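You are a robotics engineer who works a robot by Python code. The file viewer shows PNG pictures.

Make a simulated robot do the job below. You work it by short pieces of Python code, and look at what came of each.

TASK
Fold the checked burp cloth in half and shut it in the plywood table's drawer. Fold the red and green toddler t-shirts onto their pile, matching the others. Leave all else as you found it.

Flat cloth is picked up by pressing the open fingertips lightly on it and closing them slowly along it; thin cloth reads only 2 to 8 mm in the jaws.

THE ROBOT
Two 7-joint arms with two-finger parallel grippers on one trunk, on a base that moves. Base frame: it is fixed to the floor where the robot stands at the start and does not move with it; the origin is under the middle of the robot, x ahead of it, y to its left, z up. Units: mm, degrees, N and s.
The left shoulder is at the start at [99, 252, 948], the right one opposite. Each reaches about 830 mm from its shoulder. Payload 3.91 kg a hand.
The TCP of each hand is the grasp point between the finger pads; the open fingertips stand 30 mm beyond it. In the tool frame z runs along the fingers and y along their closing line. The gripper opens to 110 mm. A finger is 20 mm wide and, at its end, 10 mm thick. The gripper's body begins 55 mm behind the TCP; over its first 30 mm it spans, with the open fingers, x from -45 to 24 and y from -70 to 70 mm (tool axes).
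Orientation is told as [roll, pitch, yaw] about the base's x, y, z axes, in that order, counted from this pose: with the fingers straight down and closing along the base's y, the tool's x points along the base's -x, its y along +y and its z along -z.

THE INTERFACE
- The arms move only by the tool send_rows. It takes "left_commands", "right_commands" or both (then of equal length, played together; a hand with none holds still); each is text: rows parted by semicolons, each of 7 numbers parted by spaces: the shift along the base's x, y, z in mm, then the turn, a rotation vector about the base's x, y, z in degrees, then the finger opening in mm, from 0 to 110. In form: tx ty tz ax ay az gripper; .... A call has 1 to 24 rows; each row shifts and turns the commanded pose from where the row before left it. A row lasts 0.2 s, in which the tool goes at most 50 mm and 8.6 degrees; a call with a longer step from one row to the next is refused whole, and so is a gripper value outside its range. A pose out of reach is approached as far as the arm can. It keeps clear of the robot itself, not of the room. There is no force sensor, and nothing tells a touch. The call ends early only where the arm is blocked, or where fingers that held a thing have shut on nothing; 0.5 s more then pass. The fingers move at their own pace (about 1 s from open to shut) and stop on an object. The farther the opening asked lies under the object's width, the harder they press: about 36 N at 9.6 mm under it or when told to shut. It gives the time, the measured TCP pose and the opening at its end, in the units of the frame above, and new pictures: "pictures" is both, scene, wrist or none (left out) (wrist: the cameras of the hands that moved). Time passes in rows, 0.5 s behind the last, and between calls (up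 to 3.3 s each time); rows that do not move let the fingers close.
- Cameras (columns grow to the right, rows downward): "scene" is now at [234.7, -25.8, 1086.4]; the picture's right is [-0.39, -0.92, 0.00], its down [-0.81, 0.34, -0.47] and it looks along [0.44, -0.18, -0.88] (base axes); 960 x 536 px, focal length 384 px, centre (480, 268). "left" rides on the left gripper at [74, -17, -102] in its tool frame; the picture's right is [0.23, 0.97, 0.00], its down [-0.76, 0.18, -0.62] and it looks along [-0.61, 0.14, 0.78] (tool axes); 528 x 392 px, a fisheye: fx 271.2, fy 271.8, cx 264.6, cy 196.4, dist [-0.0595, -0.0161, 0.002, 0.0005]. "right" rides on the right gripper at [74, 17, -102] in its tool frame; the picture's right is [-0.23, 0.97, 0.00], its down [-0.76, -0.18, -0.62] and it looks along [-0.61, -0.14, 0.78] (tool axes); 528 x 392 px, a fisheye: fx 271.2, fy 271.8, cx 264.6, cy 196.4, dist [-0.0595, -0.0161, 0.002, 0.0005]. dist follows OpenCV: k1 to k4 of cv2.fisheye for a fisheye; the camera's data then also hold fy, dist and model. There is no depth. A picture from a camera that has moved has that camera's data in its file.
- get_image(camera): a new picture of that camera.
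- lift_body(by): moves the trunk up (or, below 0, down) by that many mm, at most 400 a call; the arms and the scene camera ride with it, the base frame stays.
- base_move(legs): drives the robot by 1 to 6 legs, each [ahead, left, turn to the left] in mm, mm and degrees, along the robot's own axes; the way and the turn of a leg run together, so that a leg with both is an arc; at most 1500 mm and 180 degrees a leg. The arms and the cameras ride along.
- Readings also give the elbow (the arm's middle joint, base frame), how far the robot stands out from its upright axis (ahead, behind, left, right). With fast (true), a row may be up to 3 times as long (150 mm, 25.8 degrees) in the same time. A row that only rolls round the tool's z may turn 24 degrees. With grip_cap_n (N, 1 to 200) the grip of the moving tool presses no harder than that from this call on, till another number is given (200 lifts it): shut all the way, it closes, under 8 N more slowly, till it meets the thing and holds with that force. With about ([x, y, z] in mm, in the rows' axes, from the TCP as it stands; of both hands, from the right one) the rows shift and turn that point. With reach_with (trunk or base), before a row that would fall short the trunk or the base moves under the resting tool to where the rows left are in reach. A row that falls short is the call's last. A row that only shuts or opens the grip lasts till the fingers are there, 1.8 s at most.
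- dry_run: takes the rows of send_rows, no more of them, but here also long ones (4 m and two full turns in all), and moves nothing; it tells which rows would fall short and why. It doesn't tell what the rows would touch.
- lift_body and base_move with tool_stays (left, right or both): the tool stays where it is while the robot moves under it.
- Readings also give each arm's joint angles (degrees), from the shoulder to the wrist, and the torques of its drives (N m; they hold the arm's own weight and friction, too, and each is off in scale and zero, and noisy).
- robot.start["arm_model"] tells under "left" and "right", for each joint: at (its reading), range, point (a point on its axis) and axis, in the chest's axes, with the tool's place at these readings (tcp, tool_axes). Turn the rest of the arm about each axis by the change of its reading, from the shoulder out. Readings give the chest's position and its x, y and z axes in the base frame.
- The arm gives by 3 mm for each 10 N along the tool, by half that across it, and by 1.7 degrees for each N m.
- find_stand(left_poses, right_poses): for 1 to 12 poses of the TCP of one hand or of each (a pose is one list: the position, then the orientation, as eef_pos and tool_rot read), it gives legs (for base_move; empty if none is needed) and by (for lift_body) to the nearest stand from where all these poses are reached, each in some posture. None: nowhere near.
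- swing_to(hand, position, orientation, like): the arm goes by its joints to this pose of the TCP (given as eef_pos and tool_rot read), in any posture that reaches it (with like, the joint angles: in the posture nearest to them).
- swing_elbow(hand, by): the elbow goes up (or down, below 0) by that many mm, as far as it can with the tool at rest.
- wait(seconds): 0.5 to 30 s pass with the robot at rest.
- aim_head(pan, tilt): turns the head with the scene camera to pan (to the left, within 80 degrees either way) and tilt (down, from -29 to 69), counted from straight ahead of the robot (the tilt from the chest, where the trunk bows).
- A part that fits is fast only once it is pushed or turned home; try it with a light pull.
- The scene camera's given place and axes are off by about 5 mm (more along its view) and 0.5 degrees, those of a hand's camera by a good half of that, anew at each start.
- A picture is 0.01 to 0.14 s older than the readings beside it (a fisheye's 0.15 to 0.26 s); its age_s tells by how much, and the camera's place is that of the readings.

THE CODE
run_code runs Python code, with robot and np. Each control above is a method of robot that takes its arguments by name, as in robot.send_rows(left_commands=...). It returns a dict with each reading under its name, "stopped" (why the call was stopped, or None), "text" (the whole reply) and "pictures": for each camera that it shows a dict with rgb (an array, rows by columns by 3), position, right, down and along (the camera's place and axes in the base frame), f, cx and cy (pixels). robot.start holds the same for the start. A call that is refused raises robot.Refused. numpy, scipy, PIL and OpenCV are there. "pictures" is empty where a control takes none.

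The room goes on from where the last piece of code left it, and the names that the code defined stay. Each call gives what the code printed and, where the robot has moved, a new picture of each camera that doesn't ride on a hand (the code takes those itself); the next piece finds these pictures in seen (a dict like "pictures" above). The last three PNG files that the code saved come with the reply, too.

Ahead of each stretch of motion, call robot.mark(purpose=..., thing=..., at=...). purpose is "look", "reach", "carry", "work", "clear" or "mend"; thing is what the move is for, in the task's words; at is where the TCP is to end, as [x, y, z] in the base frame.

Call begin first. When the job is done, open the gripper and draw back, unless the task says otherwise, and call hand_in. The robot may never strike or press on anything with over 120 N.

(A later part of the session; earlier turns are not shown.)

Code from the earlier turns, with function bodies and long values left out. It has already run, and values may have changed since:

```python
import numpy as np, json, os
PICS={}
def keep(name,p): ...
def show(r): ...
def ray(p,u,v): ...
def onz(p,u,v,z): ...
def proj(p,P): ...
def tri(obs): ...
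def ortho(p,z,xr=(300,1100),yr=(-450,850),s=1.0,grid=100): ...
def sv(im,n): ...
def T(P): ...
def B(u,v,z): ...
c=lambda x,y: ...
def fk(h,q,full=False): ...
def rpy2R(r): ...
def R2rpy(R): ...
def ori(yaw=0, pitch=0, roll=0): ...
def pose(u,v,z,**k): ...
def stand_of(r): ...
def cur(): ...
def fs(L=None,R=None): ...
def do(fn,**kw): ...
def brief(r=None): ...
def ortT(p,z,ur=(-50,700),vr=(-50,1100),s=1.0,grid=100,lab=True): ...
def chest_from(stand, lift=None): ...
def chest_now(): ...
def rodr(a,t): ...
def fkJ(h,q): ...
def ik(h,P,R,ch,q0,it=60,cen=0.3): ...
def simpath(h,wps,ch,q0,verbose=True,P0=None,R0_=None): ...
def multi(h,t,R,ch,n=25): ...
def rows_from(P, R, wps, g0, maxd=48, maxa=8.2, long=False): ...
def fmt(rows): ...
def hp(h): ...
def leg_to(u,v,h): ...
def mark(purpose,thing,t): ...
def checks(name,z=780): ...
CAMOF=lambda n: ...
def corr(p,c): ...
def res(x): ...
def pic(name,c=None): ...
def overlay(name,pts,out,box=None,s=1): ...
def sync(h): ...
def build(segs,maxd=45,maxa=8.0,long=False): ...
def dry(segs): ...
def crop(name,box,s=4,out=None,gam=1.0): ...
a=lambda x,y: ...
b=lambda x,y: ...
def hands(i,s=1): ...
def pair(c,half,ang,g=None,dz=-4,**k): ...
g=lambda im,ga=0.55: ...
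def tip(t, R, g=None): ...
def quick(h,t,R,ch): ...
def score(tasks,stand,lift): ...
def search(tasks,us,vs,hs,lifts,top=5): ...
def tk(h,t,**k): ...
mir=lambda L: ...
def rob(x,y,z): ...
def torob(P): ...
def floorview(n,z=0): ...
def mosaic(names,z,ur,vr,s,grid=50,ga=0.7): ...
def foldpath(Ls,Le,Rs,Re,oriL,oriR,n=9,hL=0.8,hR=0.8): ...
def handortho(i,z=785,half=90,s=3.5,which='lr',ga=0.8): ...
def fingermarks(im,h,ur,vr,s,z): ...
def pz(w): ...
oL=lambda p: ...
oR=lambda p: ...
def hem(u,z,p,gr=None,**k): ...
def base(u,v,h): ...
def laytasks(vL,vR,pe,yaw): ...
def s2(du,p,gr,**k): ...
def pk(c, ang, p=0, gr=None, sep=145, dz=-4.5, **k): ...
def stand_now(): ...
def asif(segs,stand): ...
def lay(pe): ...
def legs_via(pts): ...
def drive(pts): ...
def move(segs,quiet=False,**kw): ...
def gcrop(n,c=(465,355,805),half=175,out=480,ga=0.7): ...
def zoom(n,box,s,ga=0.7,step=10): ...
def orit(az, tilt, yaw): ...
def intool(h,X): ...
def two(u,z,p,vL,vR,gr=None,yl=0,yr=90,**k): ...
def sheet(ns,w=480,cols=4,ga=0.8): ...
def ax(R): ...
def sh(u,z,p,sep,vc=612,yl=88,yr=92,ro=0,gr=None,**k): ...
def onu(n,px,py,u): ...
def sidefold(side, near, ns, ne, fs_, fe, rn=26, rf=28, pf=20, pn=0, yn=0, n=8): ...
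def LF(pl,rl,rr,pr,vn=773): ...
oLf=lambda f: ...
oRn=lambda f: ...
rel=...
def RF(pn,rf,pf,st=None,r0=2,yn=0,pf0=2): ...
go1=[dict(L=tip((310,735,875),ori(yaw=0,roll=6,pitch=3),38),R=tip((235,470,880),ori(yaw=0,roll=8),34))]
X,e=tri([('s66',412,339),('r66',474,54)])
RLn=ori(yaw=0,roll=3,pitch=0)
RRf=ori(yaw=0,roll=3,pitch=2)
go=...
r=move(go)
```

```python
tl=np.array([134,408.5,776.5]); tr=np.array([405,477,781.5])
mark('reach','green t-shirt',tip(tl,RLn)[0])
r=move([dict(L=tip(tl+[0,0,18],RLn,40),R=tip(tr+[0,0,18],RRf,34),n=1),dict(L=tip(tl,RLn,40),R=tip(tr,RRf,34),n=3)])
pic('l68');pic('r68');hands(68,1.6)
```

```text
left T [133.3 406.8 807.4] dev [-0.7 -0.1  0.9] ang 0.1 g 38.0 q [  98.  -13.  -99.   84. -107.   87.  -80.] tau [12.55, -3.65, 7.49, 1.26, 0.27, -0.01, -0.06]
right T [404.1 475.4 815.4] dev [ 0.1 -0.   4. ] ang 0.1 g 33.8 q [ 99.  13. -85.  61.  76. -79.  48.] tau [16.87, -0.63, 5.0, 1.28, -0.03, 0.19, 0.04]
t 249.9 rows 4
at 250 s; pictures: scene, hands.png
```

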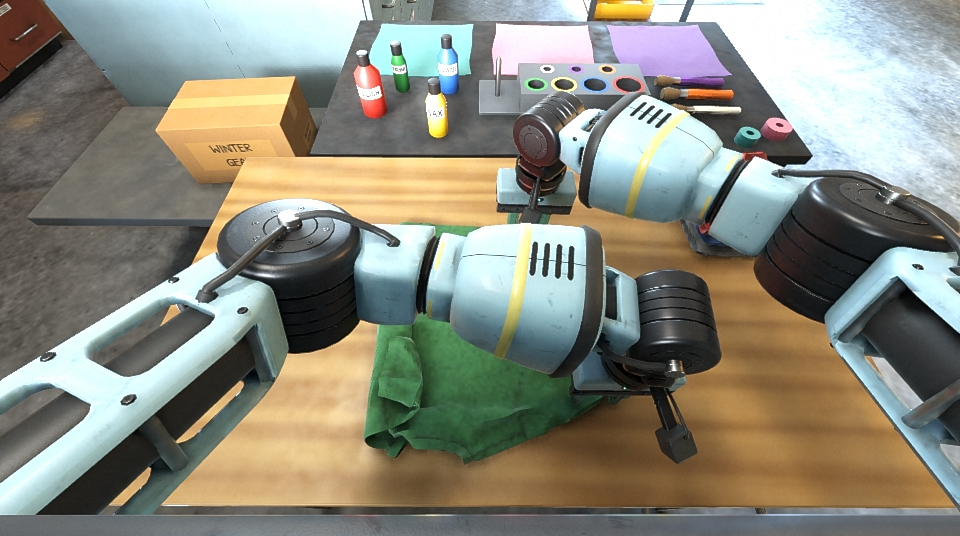

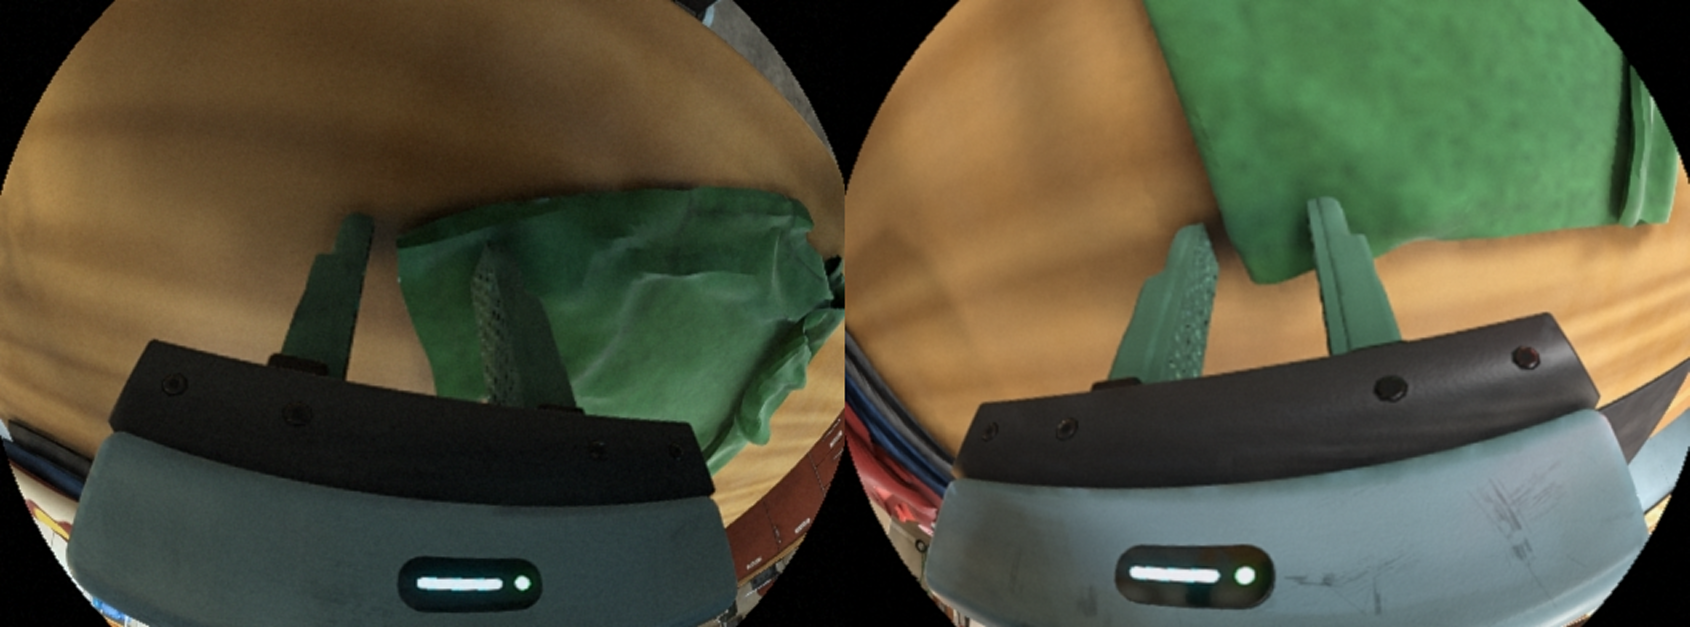

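```python
tl2=tl+[0,18,-3.5]; tr2=tr+[0,15,0]
r=move([dict(L=tip(tl+[0,0,-3],RLn,40),R=tip(tr,RRf,34),n=1),dict(L=tip(tl2,RLn,0),R=tip(tr2,RRf,0),n=6),dict(L=(None,None,0),R=(None,None,0))])
pic('l69');pic('r69');hands(69,1.6)
for nm,obs in [('slv near',[('s67',419,408),('l67',485,178)]),('slv far',[('s67',411,338),('l67',462,252)]),('cuff',[('s67',378,375),('l67',487,217)])]:
    X,e=tri(obs); print(nm,T(X).round(),e)
```

```text
left T [132.6 422.7 807.9] dev [-1.4 -2.2  4.9] ang 0.4 g 2.9 q [  98.  -10.  -99.   88. -107.   86.  -79.] tau [10.27, -0.37, 4.22, 0.91, 0.38, 0.48, -0.05]
right T [404.7 489.2 815.6] dev [ 0.7 -1.2  4.2] ang 0.1 g 2.5 q [ 99.  10. -85.  59.  75. -79.  49.] tau [16.23, -1.0, 5.19, 2.09, 0.15, 0.33, 0.05]
t 251.6 rows 8
slv near [107. 628. 806.] [0.5, 0.5]
slv far [189. 643. 830.] [1.4, 1.4]
cuff [149. 684. 808.] [0.5, 0.5]
at 252 s; pictures: scene, hands.png
```

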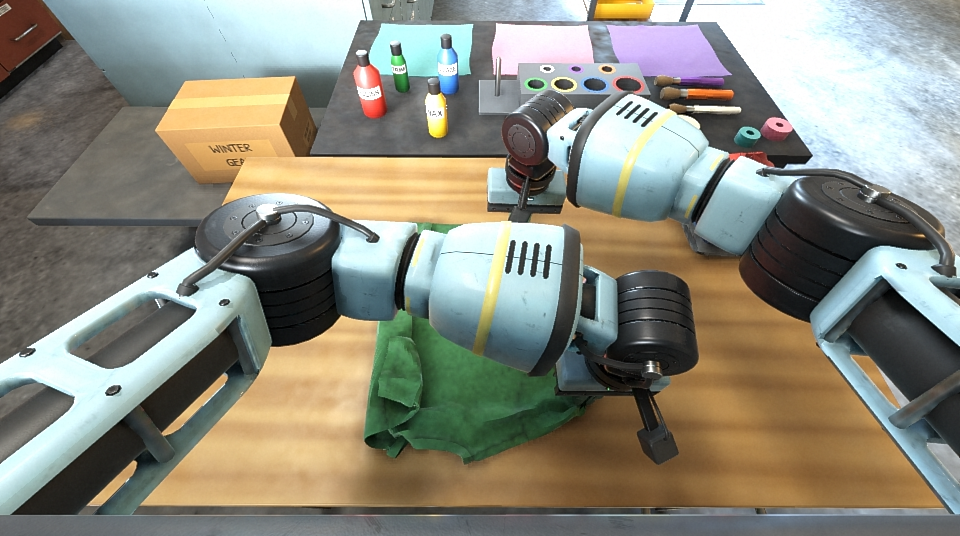

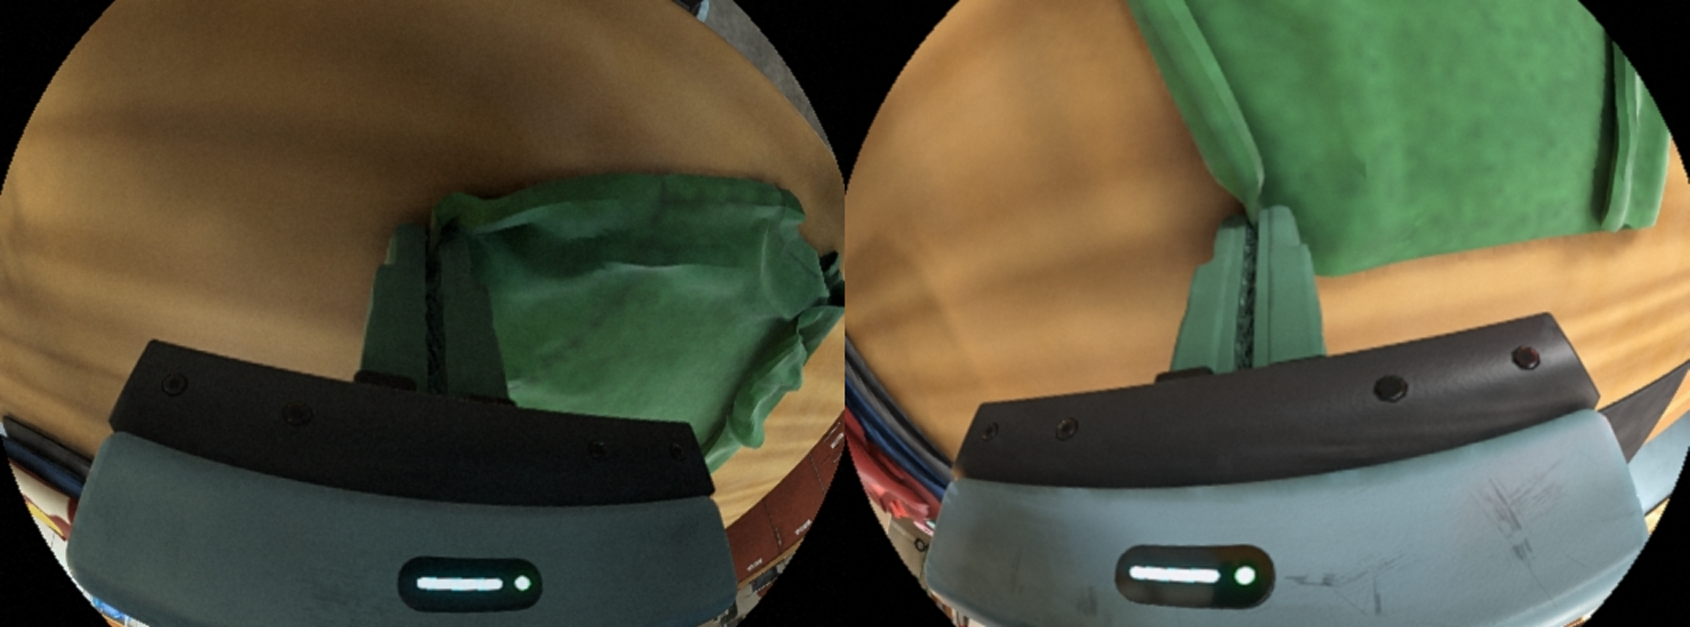

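```python
Ls=np.array([134,425,778.]); Rs=np.array([405,491,785.5])
Le=np.array([134,626,812]); Re=np.array([405,559,797])
oLn=lambda f:ori(yaw=0,roll=3-33*f); oRf=lambda f:ori(yaw=0,roll=3-31*f,pitch=2+10*f)
A=foldpath(Ls,Le,Rs,Re,oLn,oRf,n=10,hL=0.72,hR=0.75)
rows,st=build(A,long=True); t_=robot.dry_run(**{h+'_commands':fmt(rows[h]) for h in rows})['text']; print(t_)
if 'every row' in t_:
    mark('work','green t-shirt',tip(Le,oLn(1))[0])
    r=move(A)
    pic('s70');pic('l70');pic('r70');hands(70,1.6)
    handortho(70,790,110,3.2)
    sv(mosaic(['s70'],788,(0,500),(340,860),2.2,50,0.8),'ort.png')
```

```text
right hand would fall short: row 10 (row 10: the arm would meet the robot's body; short by 9.0 mm and 3.0 degrees; the last pose is in reach with the trunk moved by -150.0 mm; with reach_with the robot looks for a place from which the rows are in reach)
at 252 s; pictures: scene
```

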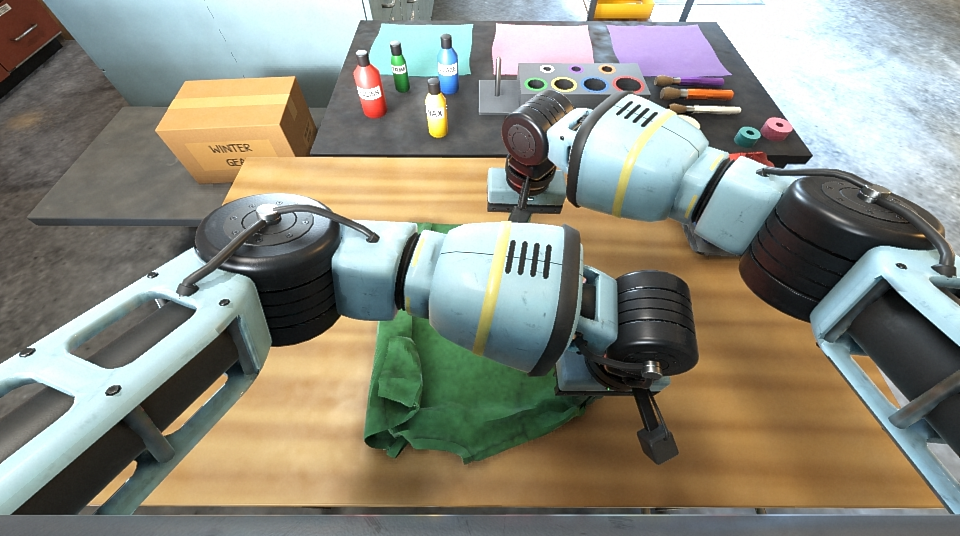

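```python
for rf,pf in [(20,12),(22,20),(17,10),(20,22)]:
    oRf=lambda f:ori(yaw=0,roll=3-(rf+3)*f,pitch=2+(pf-2)*f)
    A=foldpath(Ls,Le,Rs,Re,oLn,oRf,n=10,hL=0.72,hR=0.75)
    rel=[dict(R=tip(Re+[0,5,1],oRf(0.95),20),L=tip(Le+[0,4,3],oLn(1),22)),dict(R=tip(Re+[0,34,5],oRf(0.6),24),L=tip(Le+[0,25,22],oLn(1),26))]
    print(rf,pf,end=' '); dry(A+rel)
```

```text
20 12 DRY every row is in reach
22 20 DRY every row is in reach
17 10 DRY every row is in reach
20 22 DRY every row is in reach
at 252 s; pictures: scene
```

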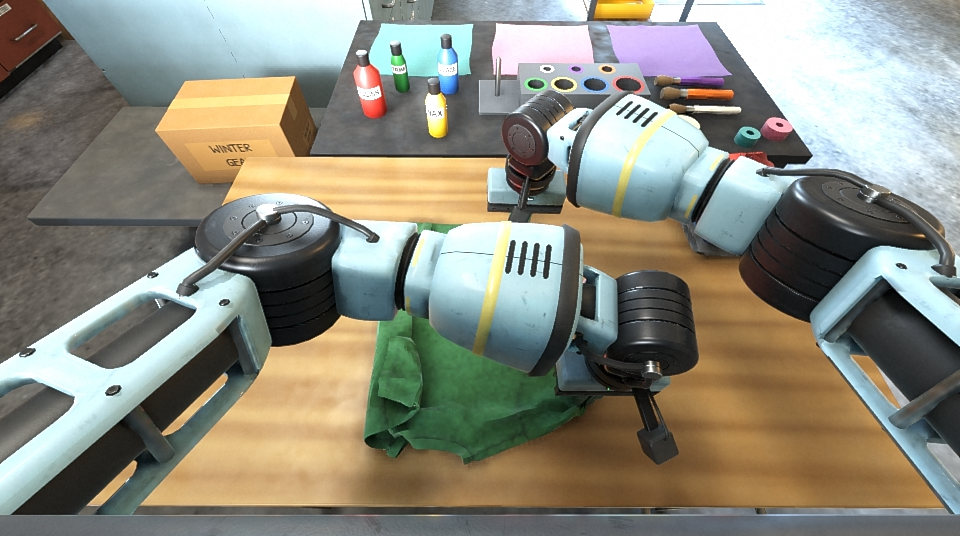

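```python
oRf=lambda f:ori(yaw=0,roll=3-23*f,pitch=2+10*f)
A=foldpath(Ls,Le,Rs,Re,oLn,oRf,n=10,hL=0.72,hR=0.75)
mark('work','green t-shirt',tip(Le,oLn(1))[0])
r=move(A)
pic('s70');pic('l70');pic('r70');hands(70,1.6)
handortho(70,790,110,3.2)
sv(mosaic(['s70'],788,(0,500),(340,860),2.2,50,0.8),'ort.png')
```

```text
left T [133.5 641.6 837.4] dev [-0.5  0.6 -0.6] ang 0.2 g 2.9 q [  88.   49.  -89.  132. -113.   57.  -98.] tau [11.21, 2.41, 7.04, 2.72, 0.24, -0.36, -0.02]
right T [398.6 569.5 824.3] dev [-0.2  0.5 -0.3] ang 0.3 g 2.5 q [102. -12. -96.  42.  62. -88.  56.] tau [19.64, -1.42, 4.8, 0.24, -0.48, -0.38, 0.01]
t 254.1 rows 10
at 254 s; pictures: scene, hands.png, ho.png, ort.png
```

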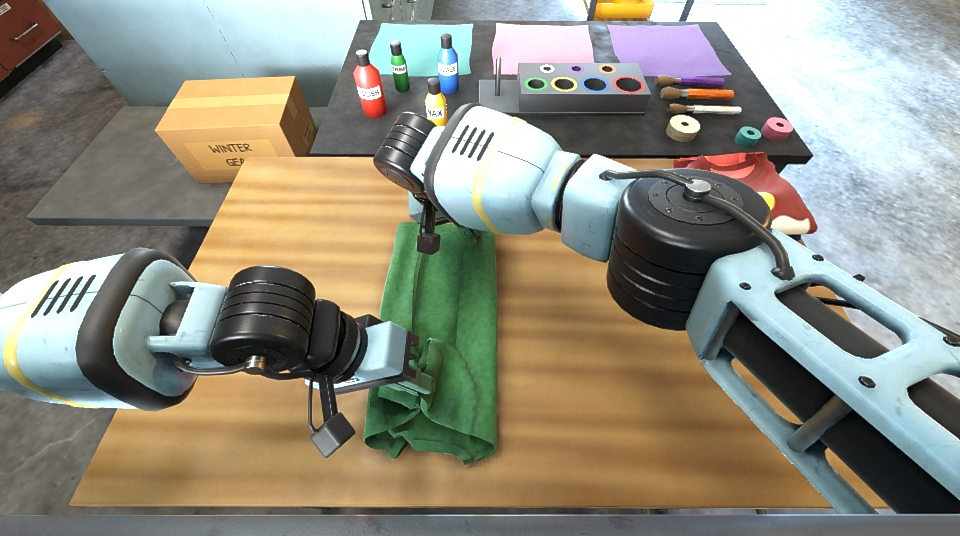

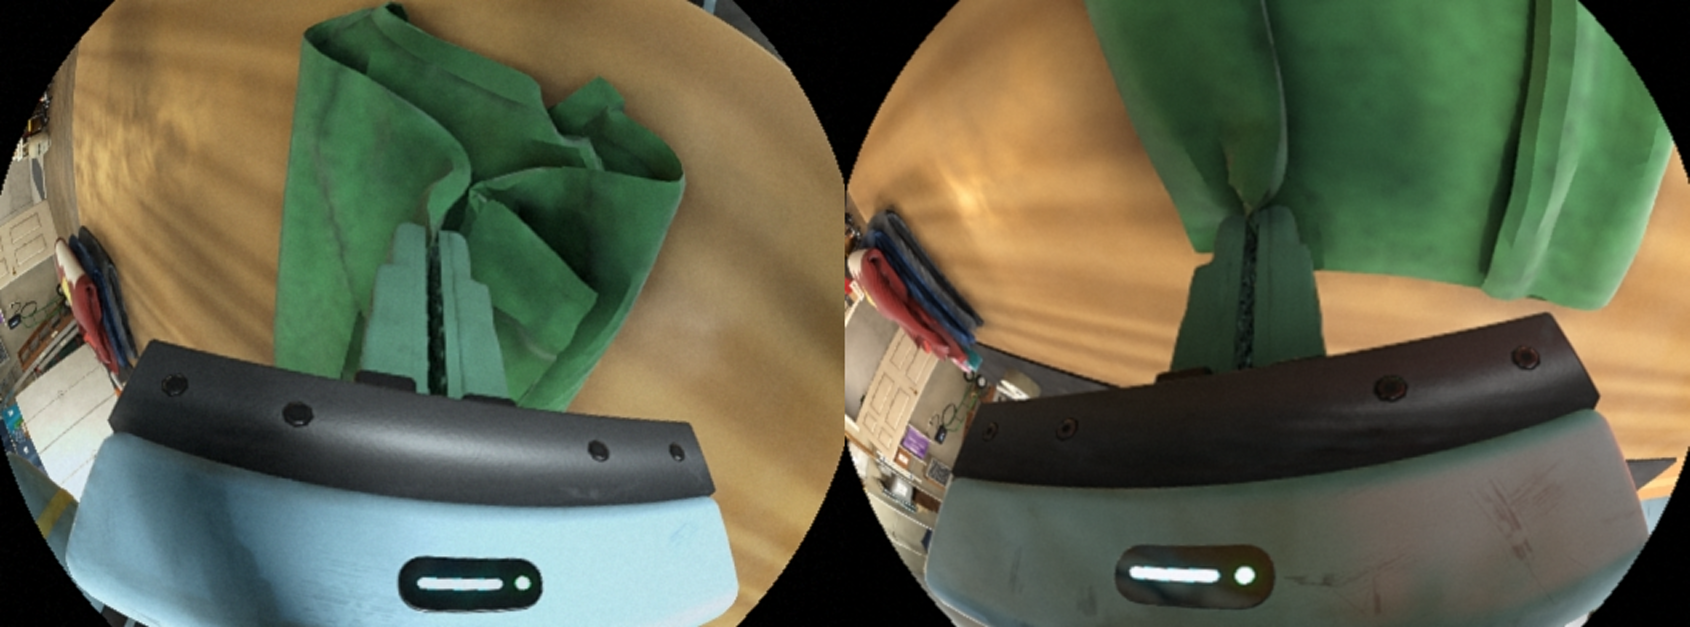

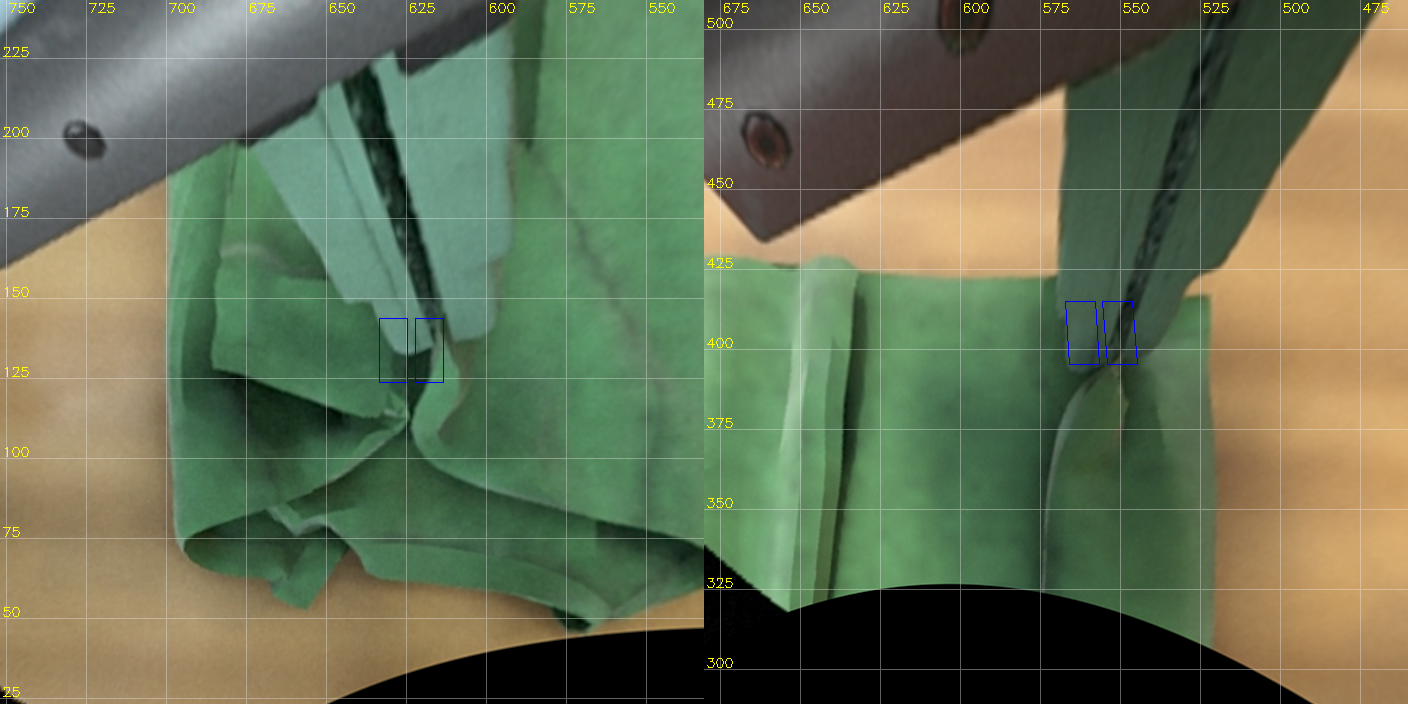

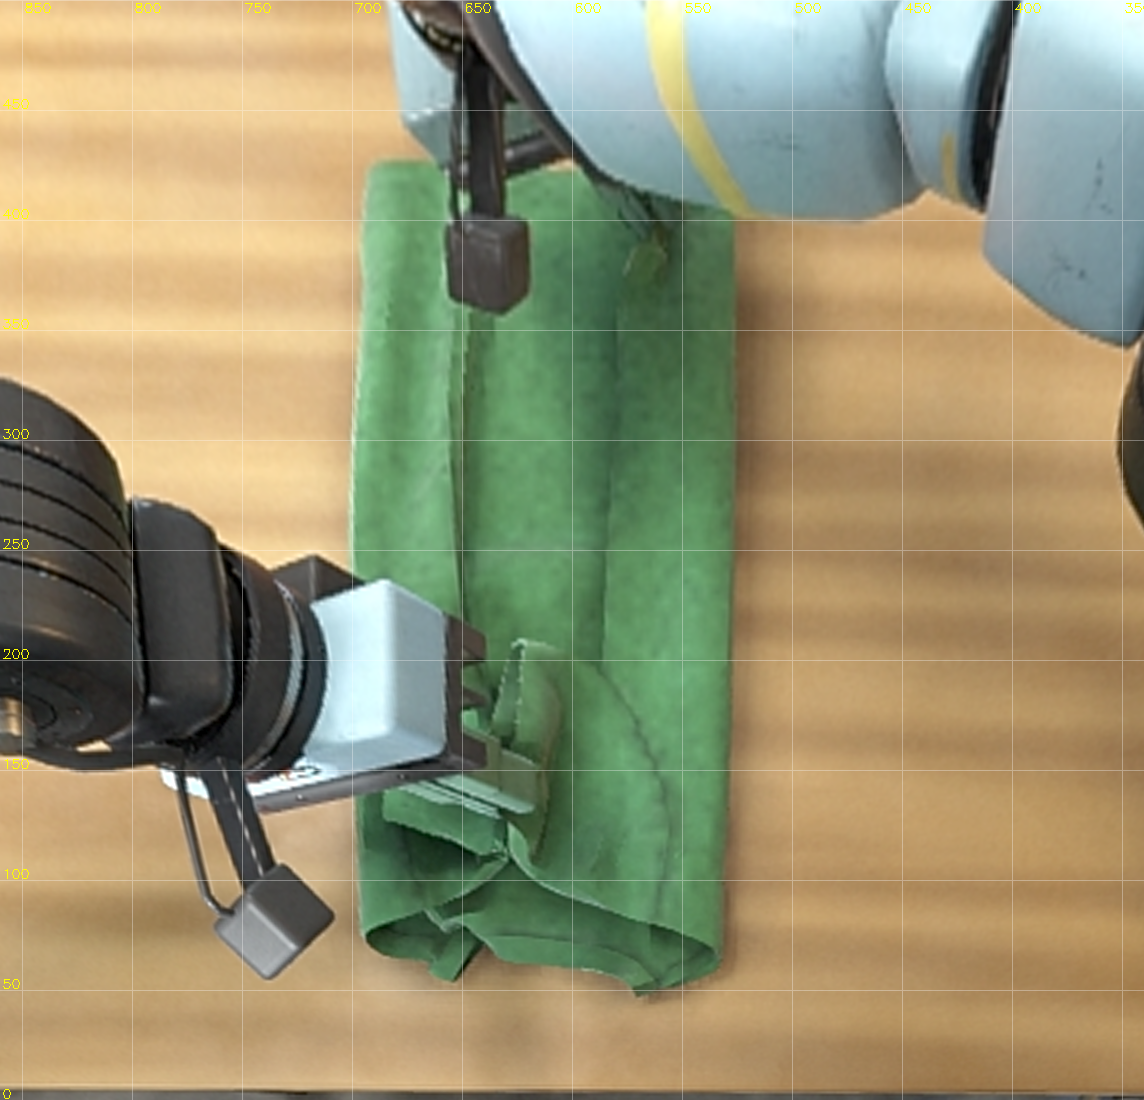

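```python
rel=[dict(R=tip(Re+[0,5,1],oRf(0.95),20),L=tip(Le+[0,4,3],oLn(1),22),n=2),
     dict(R=tip(Re+[0,34,7],oRf(0.6),24),L=tip(Le+[0,28,22],oLn(1),26),n=2),
     dict(R=tip((410,585,850),ori(yaw=10,roll=-2,pitch=6),34),L=tip((150,690,880),ori(yaw=8,roll=-20),34),n=2),
     dict(R=tip((430,530,875),ori(yaw=45,roll=6,pitch=2),50),L=tip((270,735,895),ori(yaw=42,roll=-12),50))]
dry(rel)
mark('clear','green t-shirt',tip((270,735,895),ori(yaw=42,roll=-12))[0])
r=move(rel)
pic('s71');pic('l71');pic('r71');hands(71,1.8)
sv(mosaic(['s71'],790,(0,500),(400,820),2.2,50,0.8),'ort.png')
```

```text
DRY every row is in reach
left T [269.5 741.3 923.4] dev [-0.5  0.  -0.9] ang 0.1 g 50.5 q [106.  49. -83. 110. -91.  81. -77.] tau [14.86, 1.62, 9.41, 0.64, 0.36, -0.18, -0.09]
right T [429.4 526.8 905. ] dev [ 0.5 -0.1  0.2] ang 0.2 g 49.6 q [107.   4. -80.  50.  80. -85.   0.] tau [22.09, -0.9, 6.4, 1.48, -0.03, -0.01, -0.03]
t 256.9 rows 11
at 257 s; pictures: scene, hands.png, ort.png
```

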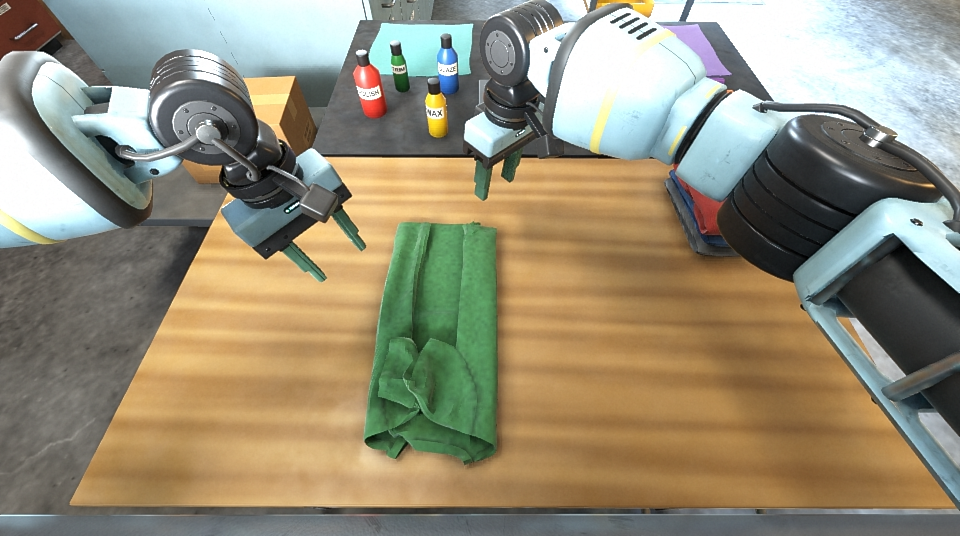

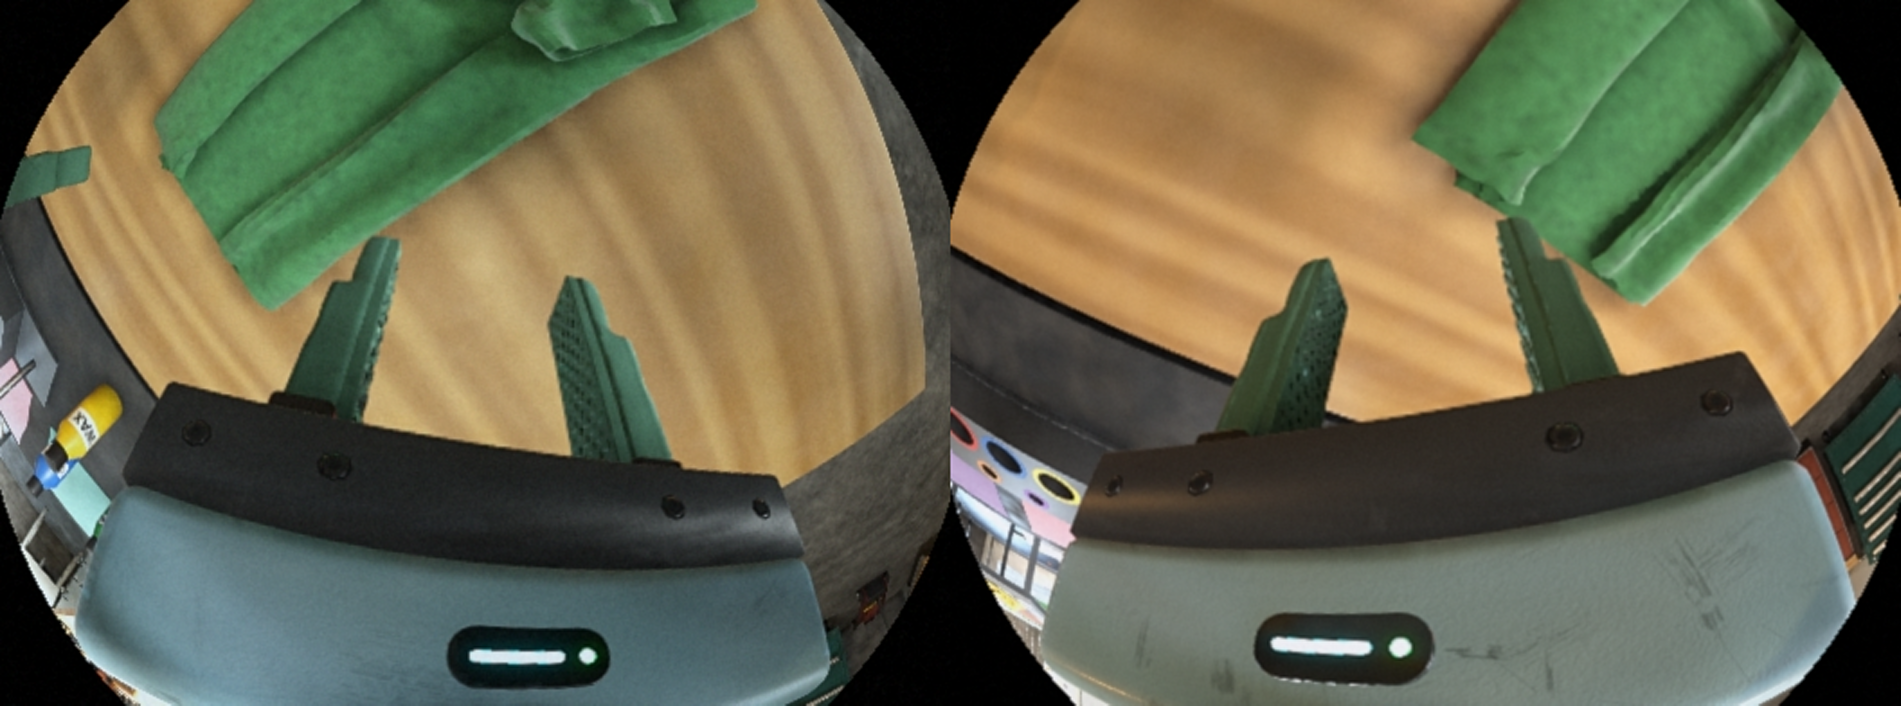

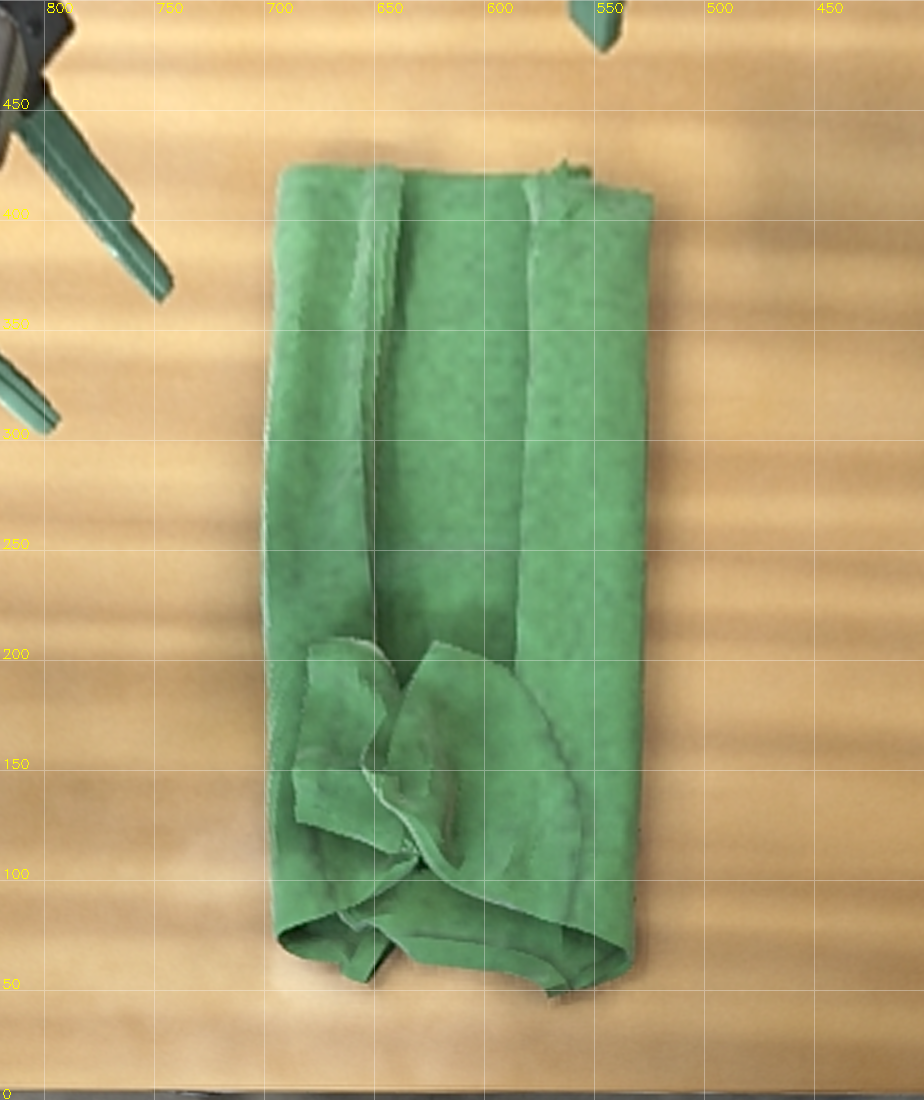

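```python
def ltasks(p0,p1):
    out=[]
    for c_,p in [((385,109,1000),p0),((530,116,855),p1),((565,118,860),p1)]:
        s_=pk(c_,93,p)
        out+=[('left',s_['L'][0],s_['L'][1]),('right',s_['R'][0],s_['R'][1])]
    return out
import time
t0=time.time()
print(score(ltasks(-20,-12),(300,-300,60),200),time.time()-t0)
```

```text
7.099615622499698 0.001386880874633789
at 257 s; pictures: none, as the robot has not moved
```

```python
for p0,p1 in [(-20,-15),(-15,-10),(0,0)]:
    print(p0,p1)
    tasks=ltasks(p0,p1)
    for lifts in [[200],[100,280]]:
        res_=search(tasks,range(150,561,40),range(-420,-259,40),range(40,121,10),lifts,top=6)
        print('  ',res_)
sv(np.vstack([g(PICS['s39']['rgb'],0.8),g(PICS['s42']['rgb'],0.8)]),'side.png')
```

```text
-20 -15
   [(np.float64(7.5), 390, -260, 70, 200), (np.float64(7.3), 270, -260, 50, 200), (np.float64(7.1), 230, -260, 50, 200), (np.float64(7.0), 230, -260, 40, 200), (np.float64(6.9), 350, -260, 60, 200), (np.float64(6.9), 310, -260, 60, 200)]
   [(np.float64(17.5), 310, -260, 50, 280), (np.float64(16.4), 230, -260, 40, 280), (np.float64(16.0), 350, -260, 60, 280), (np.float64(16.0), 310, -300, 50, 280), (np.float64(15.8), 430, -300, 70, 280), (np.float64(15.6), 270, -260, 40, 280)]
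-15 -10
   [(np.float64(9.9), 270, -260, 50, 200), (np.float64(9.6), 310, -260, 60, 200), (np.float64(9.5), 230, -260, 40, 200), (np.float64(8.8), 270, -300, 50, 200), (np.float64(8.7), 430, -260, 80, 200), (np.float64(8.7), 430, -300, 80, 200)]
   [(np.float64(18.6), 350, -260, 60, 280), (np.float64(18.6), 230, -260, 40, 280), (np.float64(18.3), 270, -260, 50, 280), (np.float64(16.9), 350, -300, 60, 280), (np.float64(16.5), 310, -260, 50, 280), (np.float64(15.9), 390, -260, 70, 280)]
0 0
   [(np.float64(17.4), 150, -260, 40, 200), (np.float64(16.4), 190, -260, 50, 200), (np.float64(15.9), 270, -300, 60, 200), (np.float64(15.8), 230, -300, 50, 200), (np.float64(15.7), 270, -260, 60, 200), (np.float64(15.4), 230, -260, 50, 200)]
   [(np.float64(20.6), 230, -260, 50, 280), (np.float64(16.9), 190, -260, 40, 280), (np.float64(15.1), 310, -260, 60, 280), (np.float64(14.8), 270, -260, 60, 280), (np.float64(14.3), 310, -300, 60, 280), (np.float64(14.0), 270, -260, 50, 280)]
at 257 s; pictures: side.png
```

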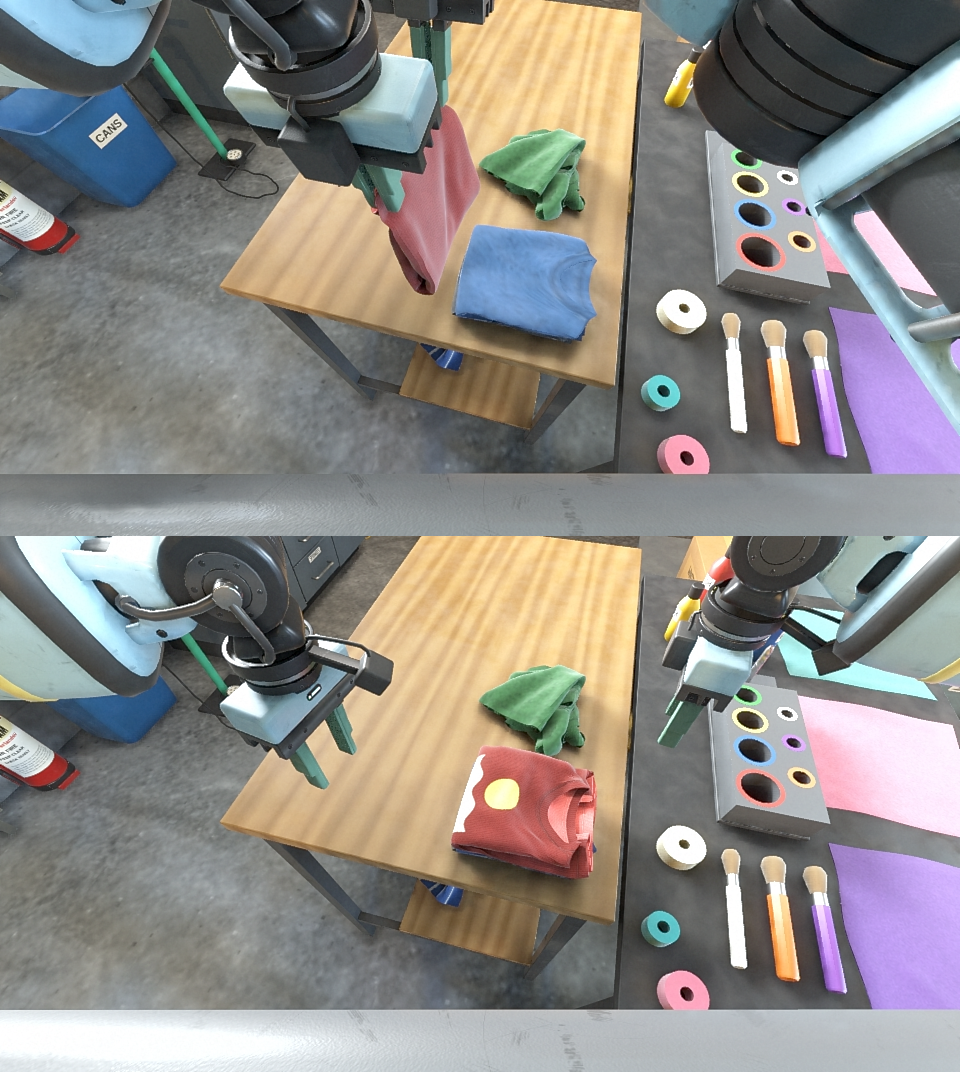

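```python
def layG(p0=-20,p1=-15): return [pk((370,109,1040),93,p0),pk((375,109,1000),93,p0),pk((450,112,930),93,p0),pk((530,116,858),93,p1),pk((565,118,862),93,p1)]
for st in [(330,-280,55),(390,-280,68),(270,-280,50),(230,-270,42),(430,-300,75)]:
    print(st,end=' '); dry([pk((330,555,1000),90,0)]+asif(layG(),st))
```

```text
(330, -280, 55) DRY every row is in reach
(390, -280, 68) DRY every row is in reach
(270, -280, 50) DRY every row is in reach
(230, -270, 42) DRY every row is in reach
(430, -300, 75) DRY every row is in reach
at 257 s; pictures: scene
```

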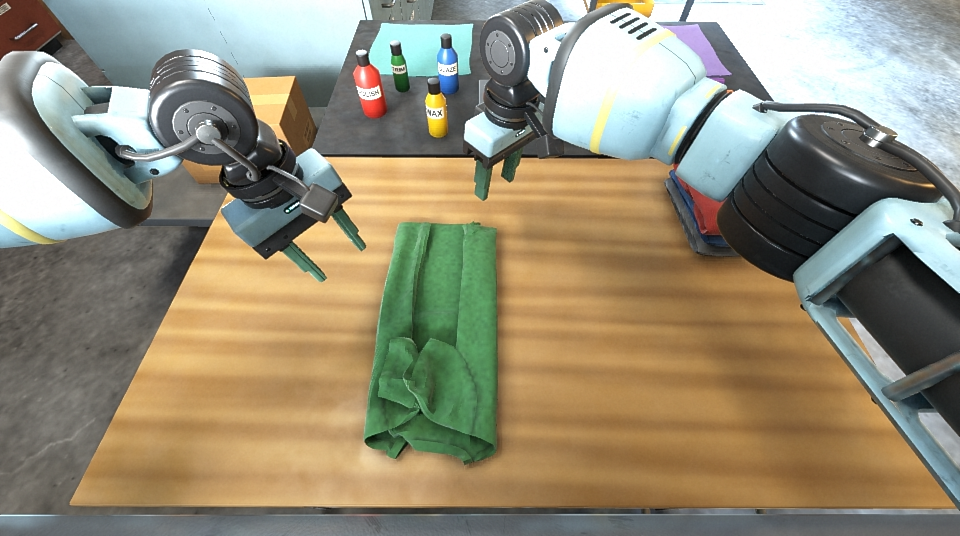

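```python
tl=np.array([413,680,778.]); tr=np.array([401,537,783.])
go=[dict(L=tip((385,695,870),ori(yaw=80,roll=-11,pitch=-1),42),R=tip((410,535,860),ori(yaw=82,roll=9,pitch=-1),42)),
    dict(L=tip(tl+[0,0,45],oL(-3),40),R=tip(tr+[0,0,45],oR(-3),40),n=2)]
dry(go+[dict(L=tip(tl,oL(-3),40),R=tip(tr,oR(-3),40))])
mark('reach','green t-shirt',tip(tr+[0,0,45],oR(-3))[0])
r=move(go)
pic('s72');pic('l72');pic('r72')
hands(72,1.8)
handortho(72,790,80,4)
```

```text
DRY every row is in reach
left T [414.2 685.5 851.3] dev [-0.4  0.3 -1.2] ang 0.3 g 40.5 q [103.  20. -85.  60. -91.  81. -52.] tau [20.26, 1.23, 8.26, 1.11, 0.3, -0.08, -0.07]
right T [403.4 531.9 857.3] dev [ 0.8  0.2 -0.2] ang 0.1 g 39.5 q [102.   6. -81.  54.  84. -82. -44.] tau [20.96, -1.07, 6.54, 2.07, 0.12, 0.01, 0.06]
t 259.1 rows 7
at 259 s; pictures: scene, hands.png, ho.png
```

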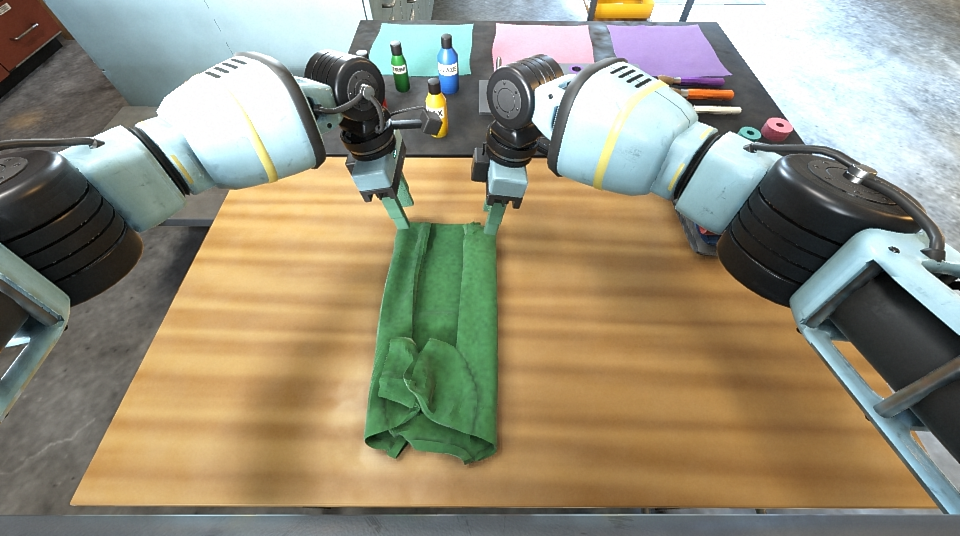

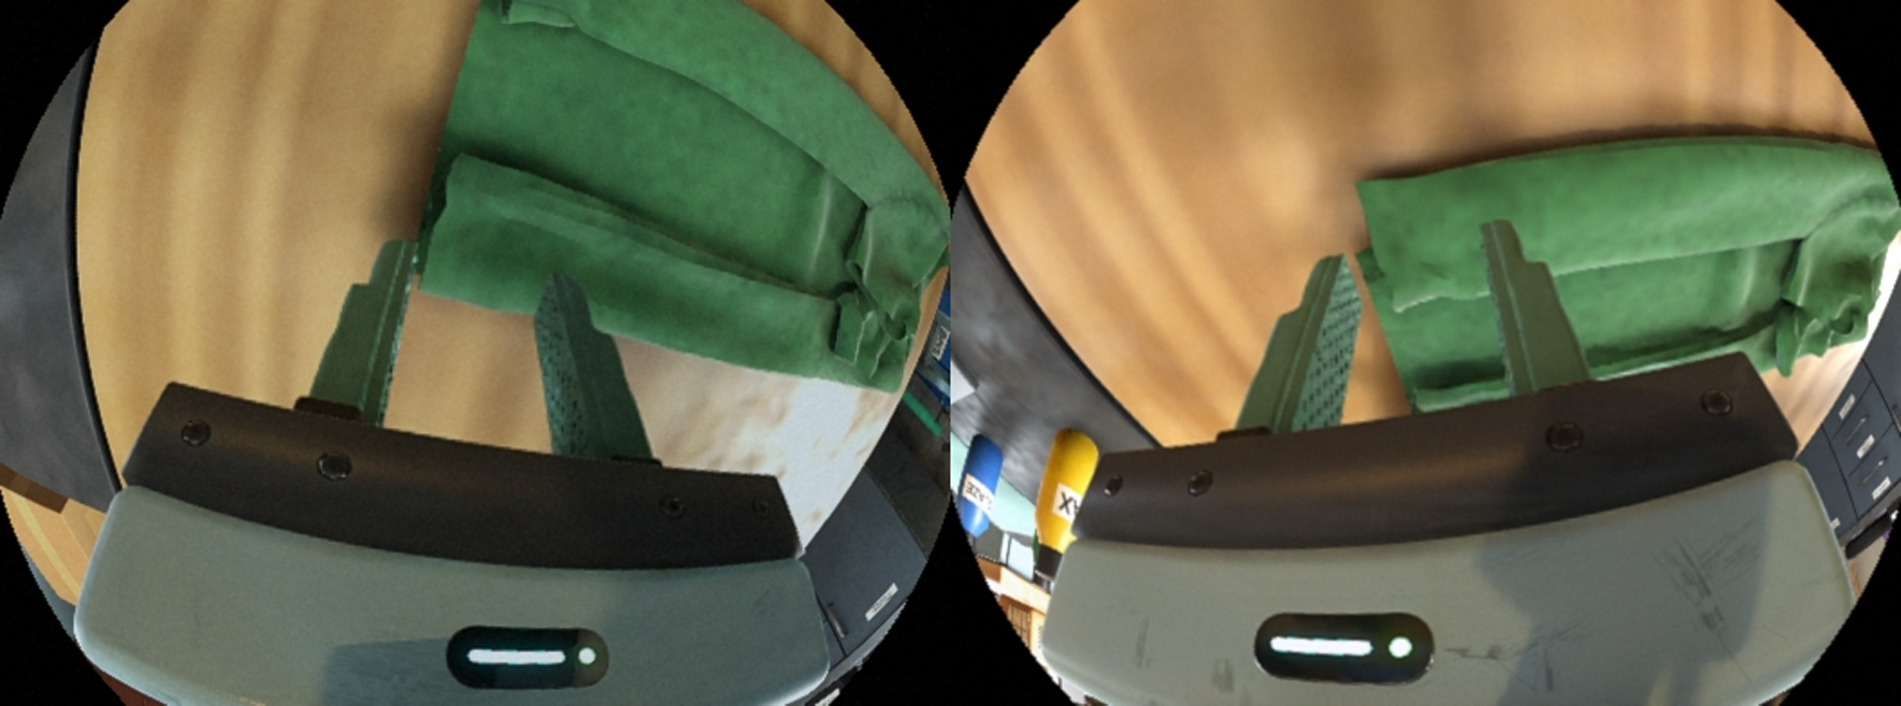

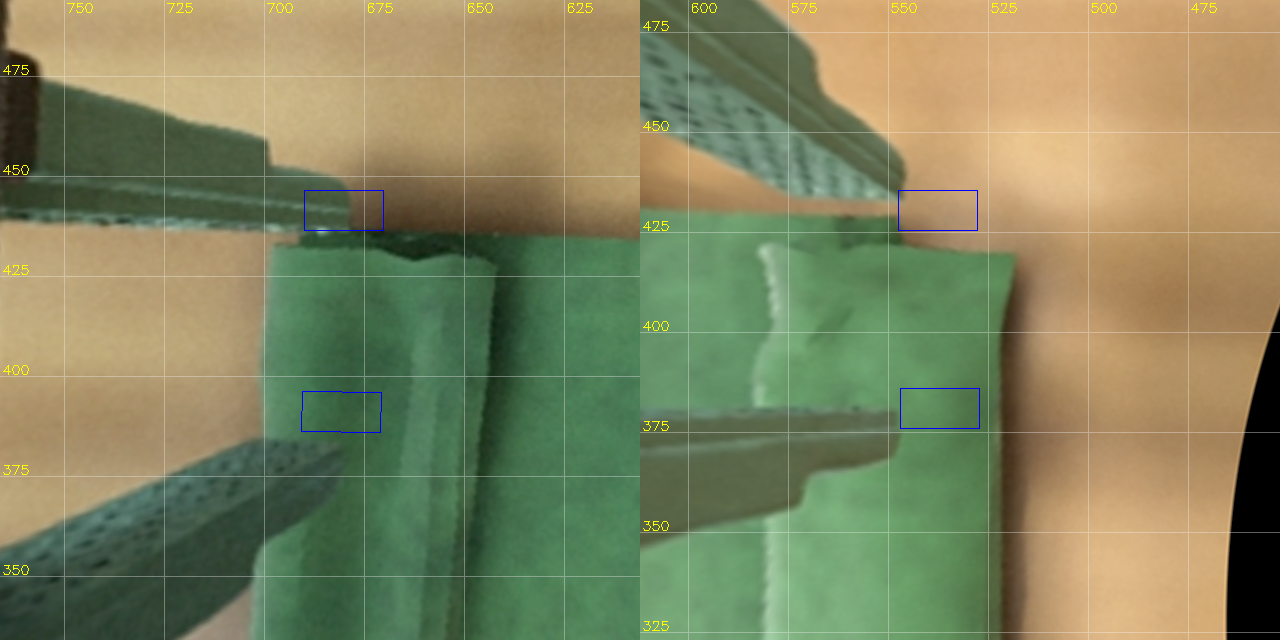

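```python
tl=np.array([421.5,682,779.]); tr=np.array([411,538,784.])
mark('reach','green t-shirt',tip(tr,oR(-3))[0])
r=move([dict(L=tip(tl+[0,0,24],oL(-3),40),R=tip(tr+[0,0,24],oR(-3),42),n=1),dict(L=tip(tl,oL(-3),40),R=tip(tr,oR(-3),42),n=3)])
pic('l73');pic('r73');hands(73,1.6)
```

```text
left T [422.2 687.2 811. ] dev [-0.9 -0.   2.5] ang 0.2 g 40.5 q [100.  17. -86.  53. -92.  77. -56.] tau [17.41, 0.68, 5.58, 0.84, 0.17, -0.15, -0.05]
right T [413.1 532.7 816.2] dev [ 0.5 -0.1  2.7] ang 0.4 g 42.4 q [ 99.   2. -81.  44.  82. -78. -50.] tau [18.1, -0.92, 4.02, 2.18, 0.02, 0.16, 0.06]
t 260.4 rows 4
at 260 s; pictures: scene, hands.png
```

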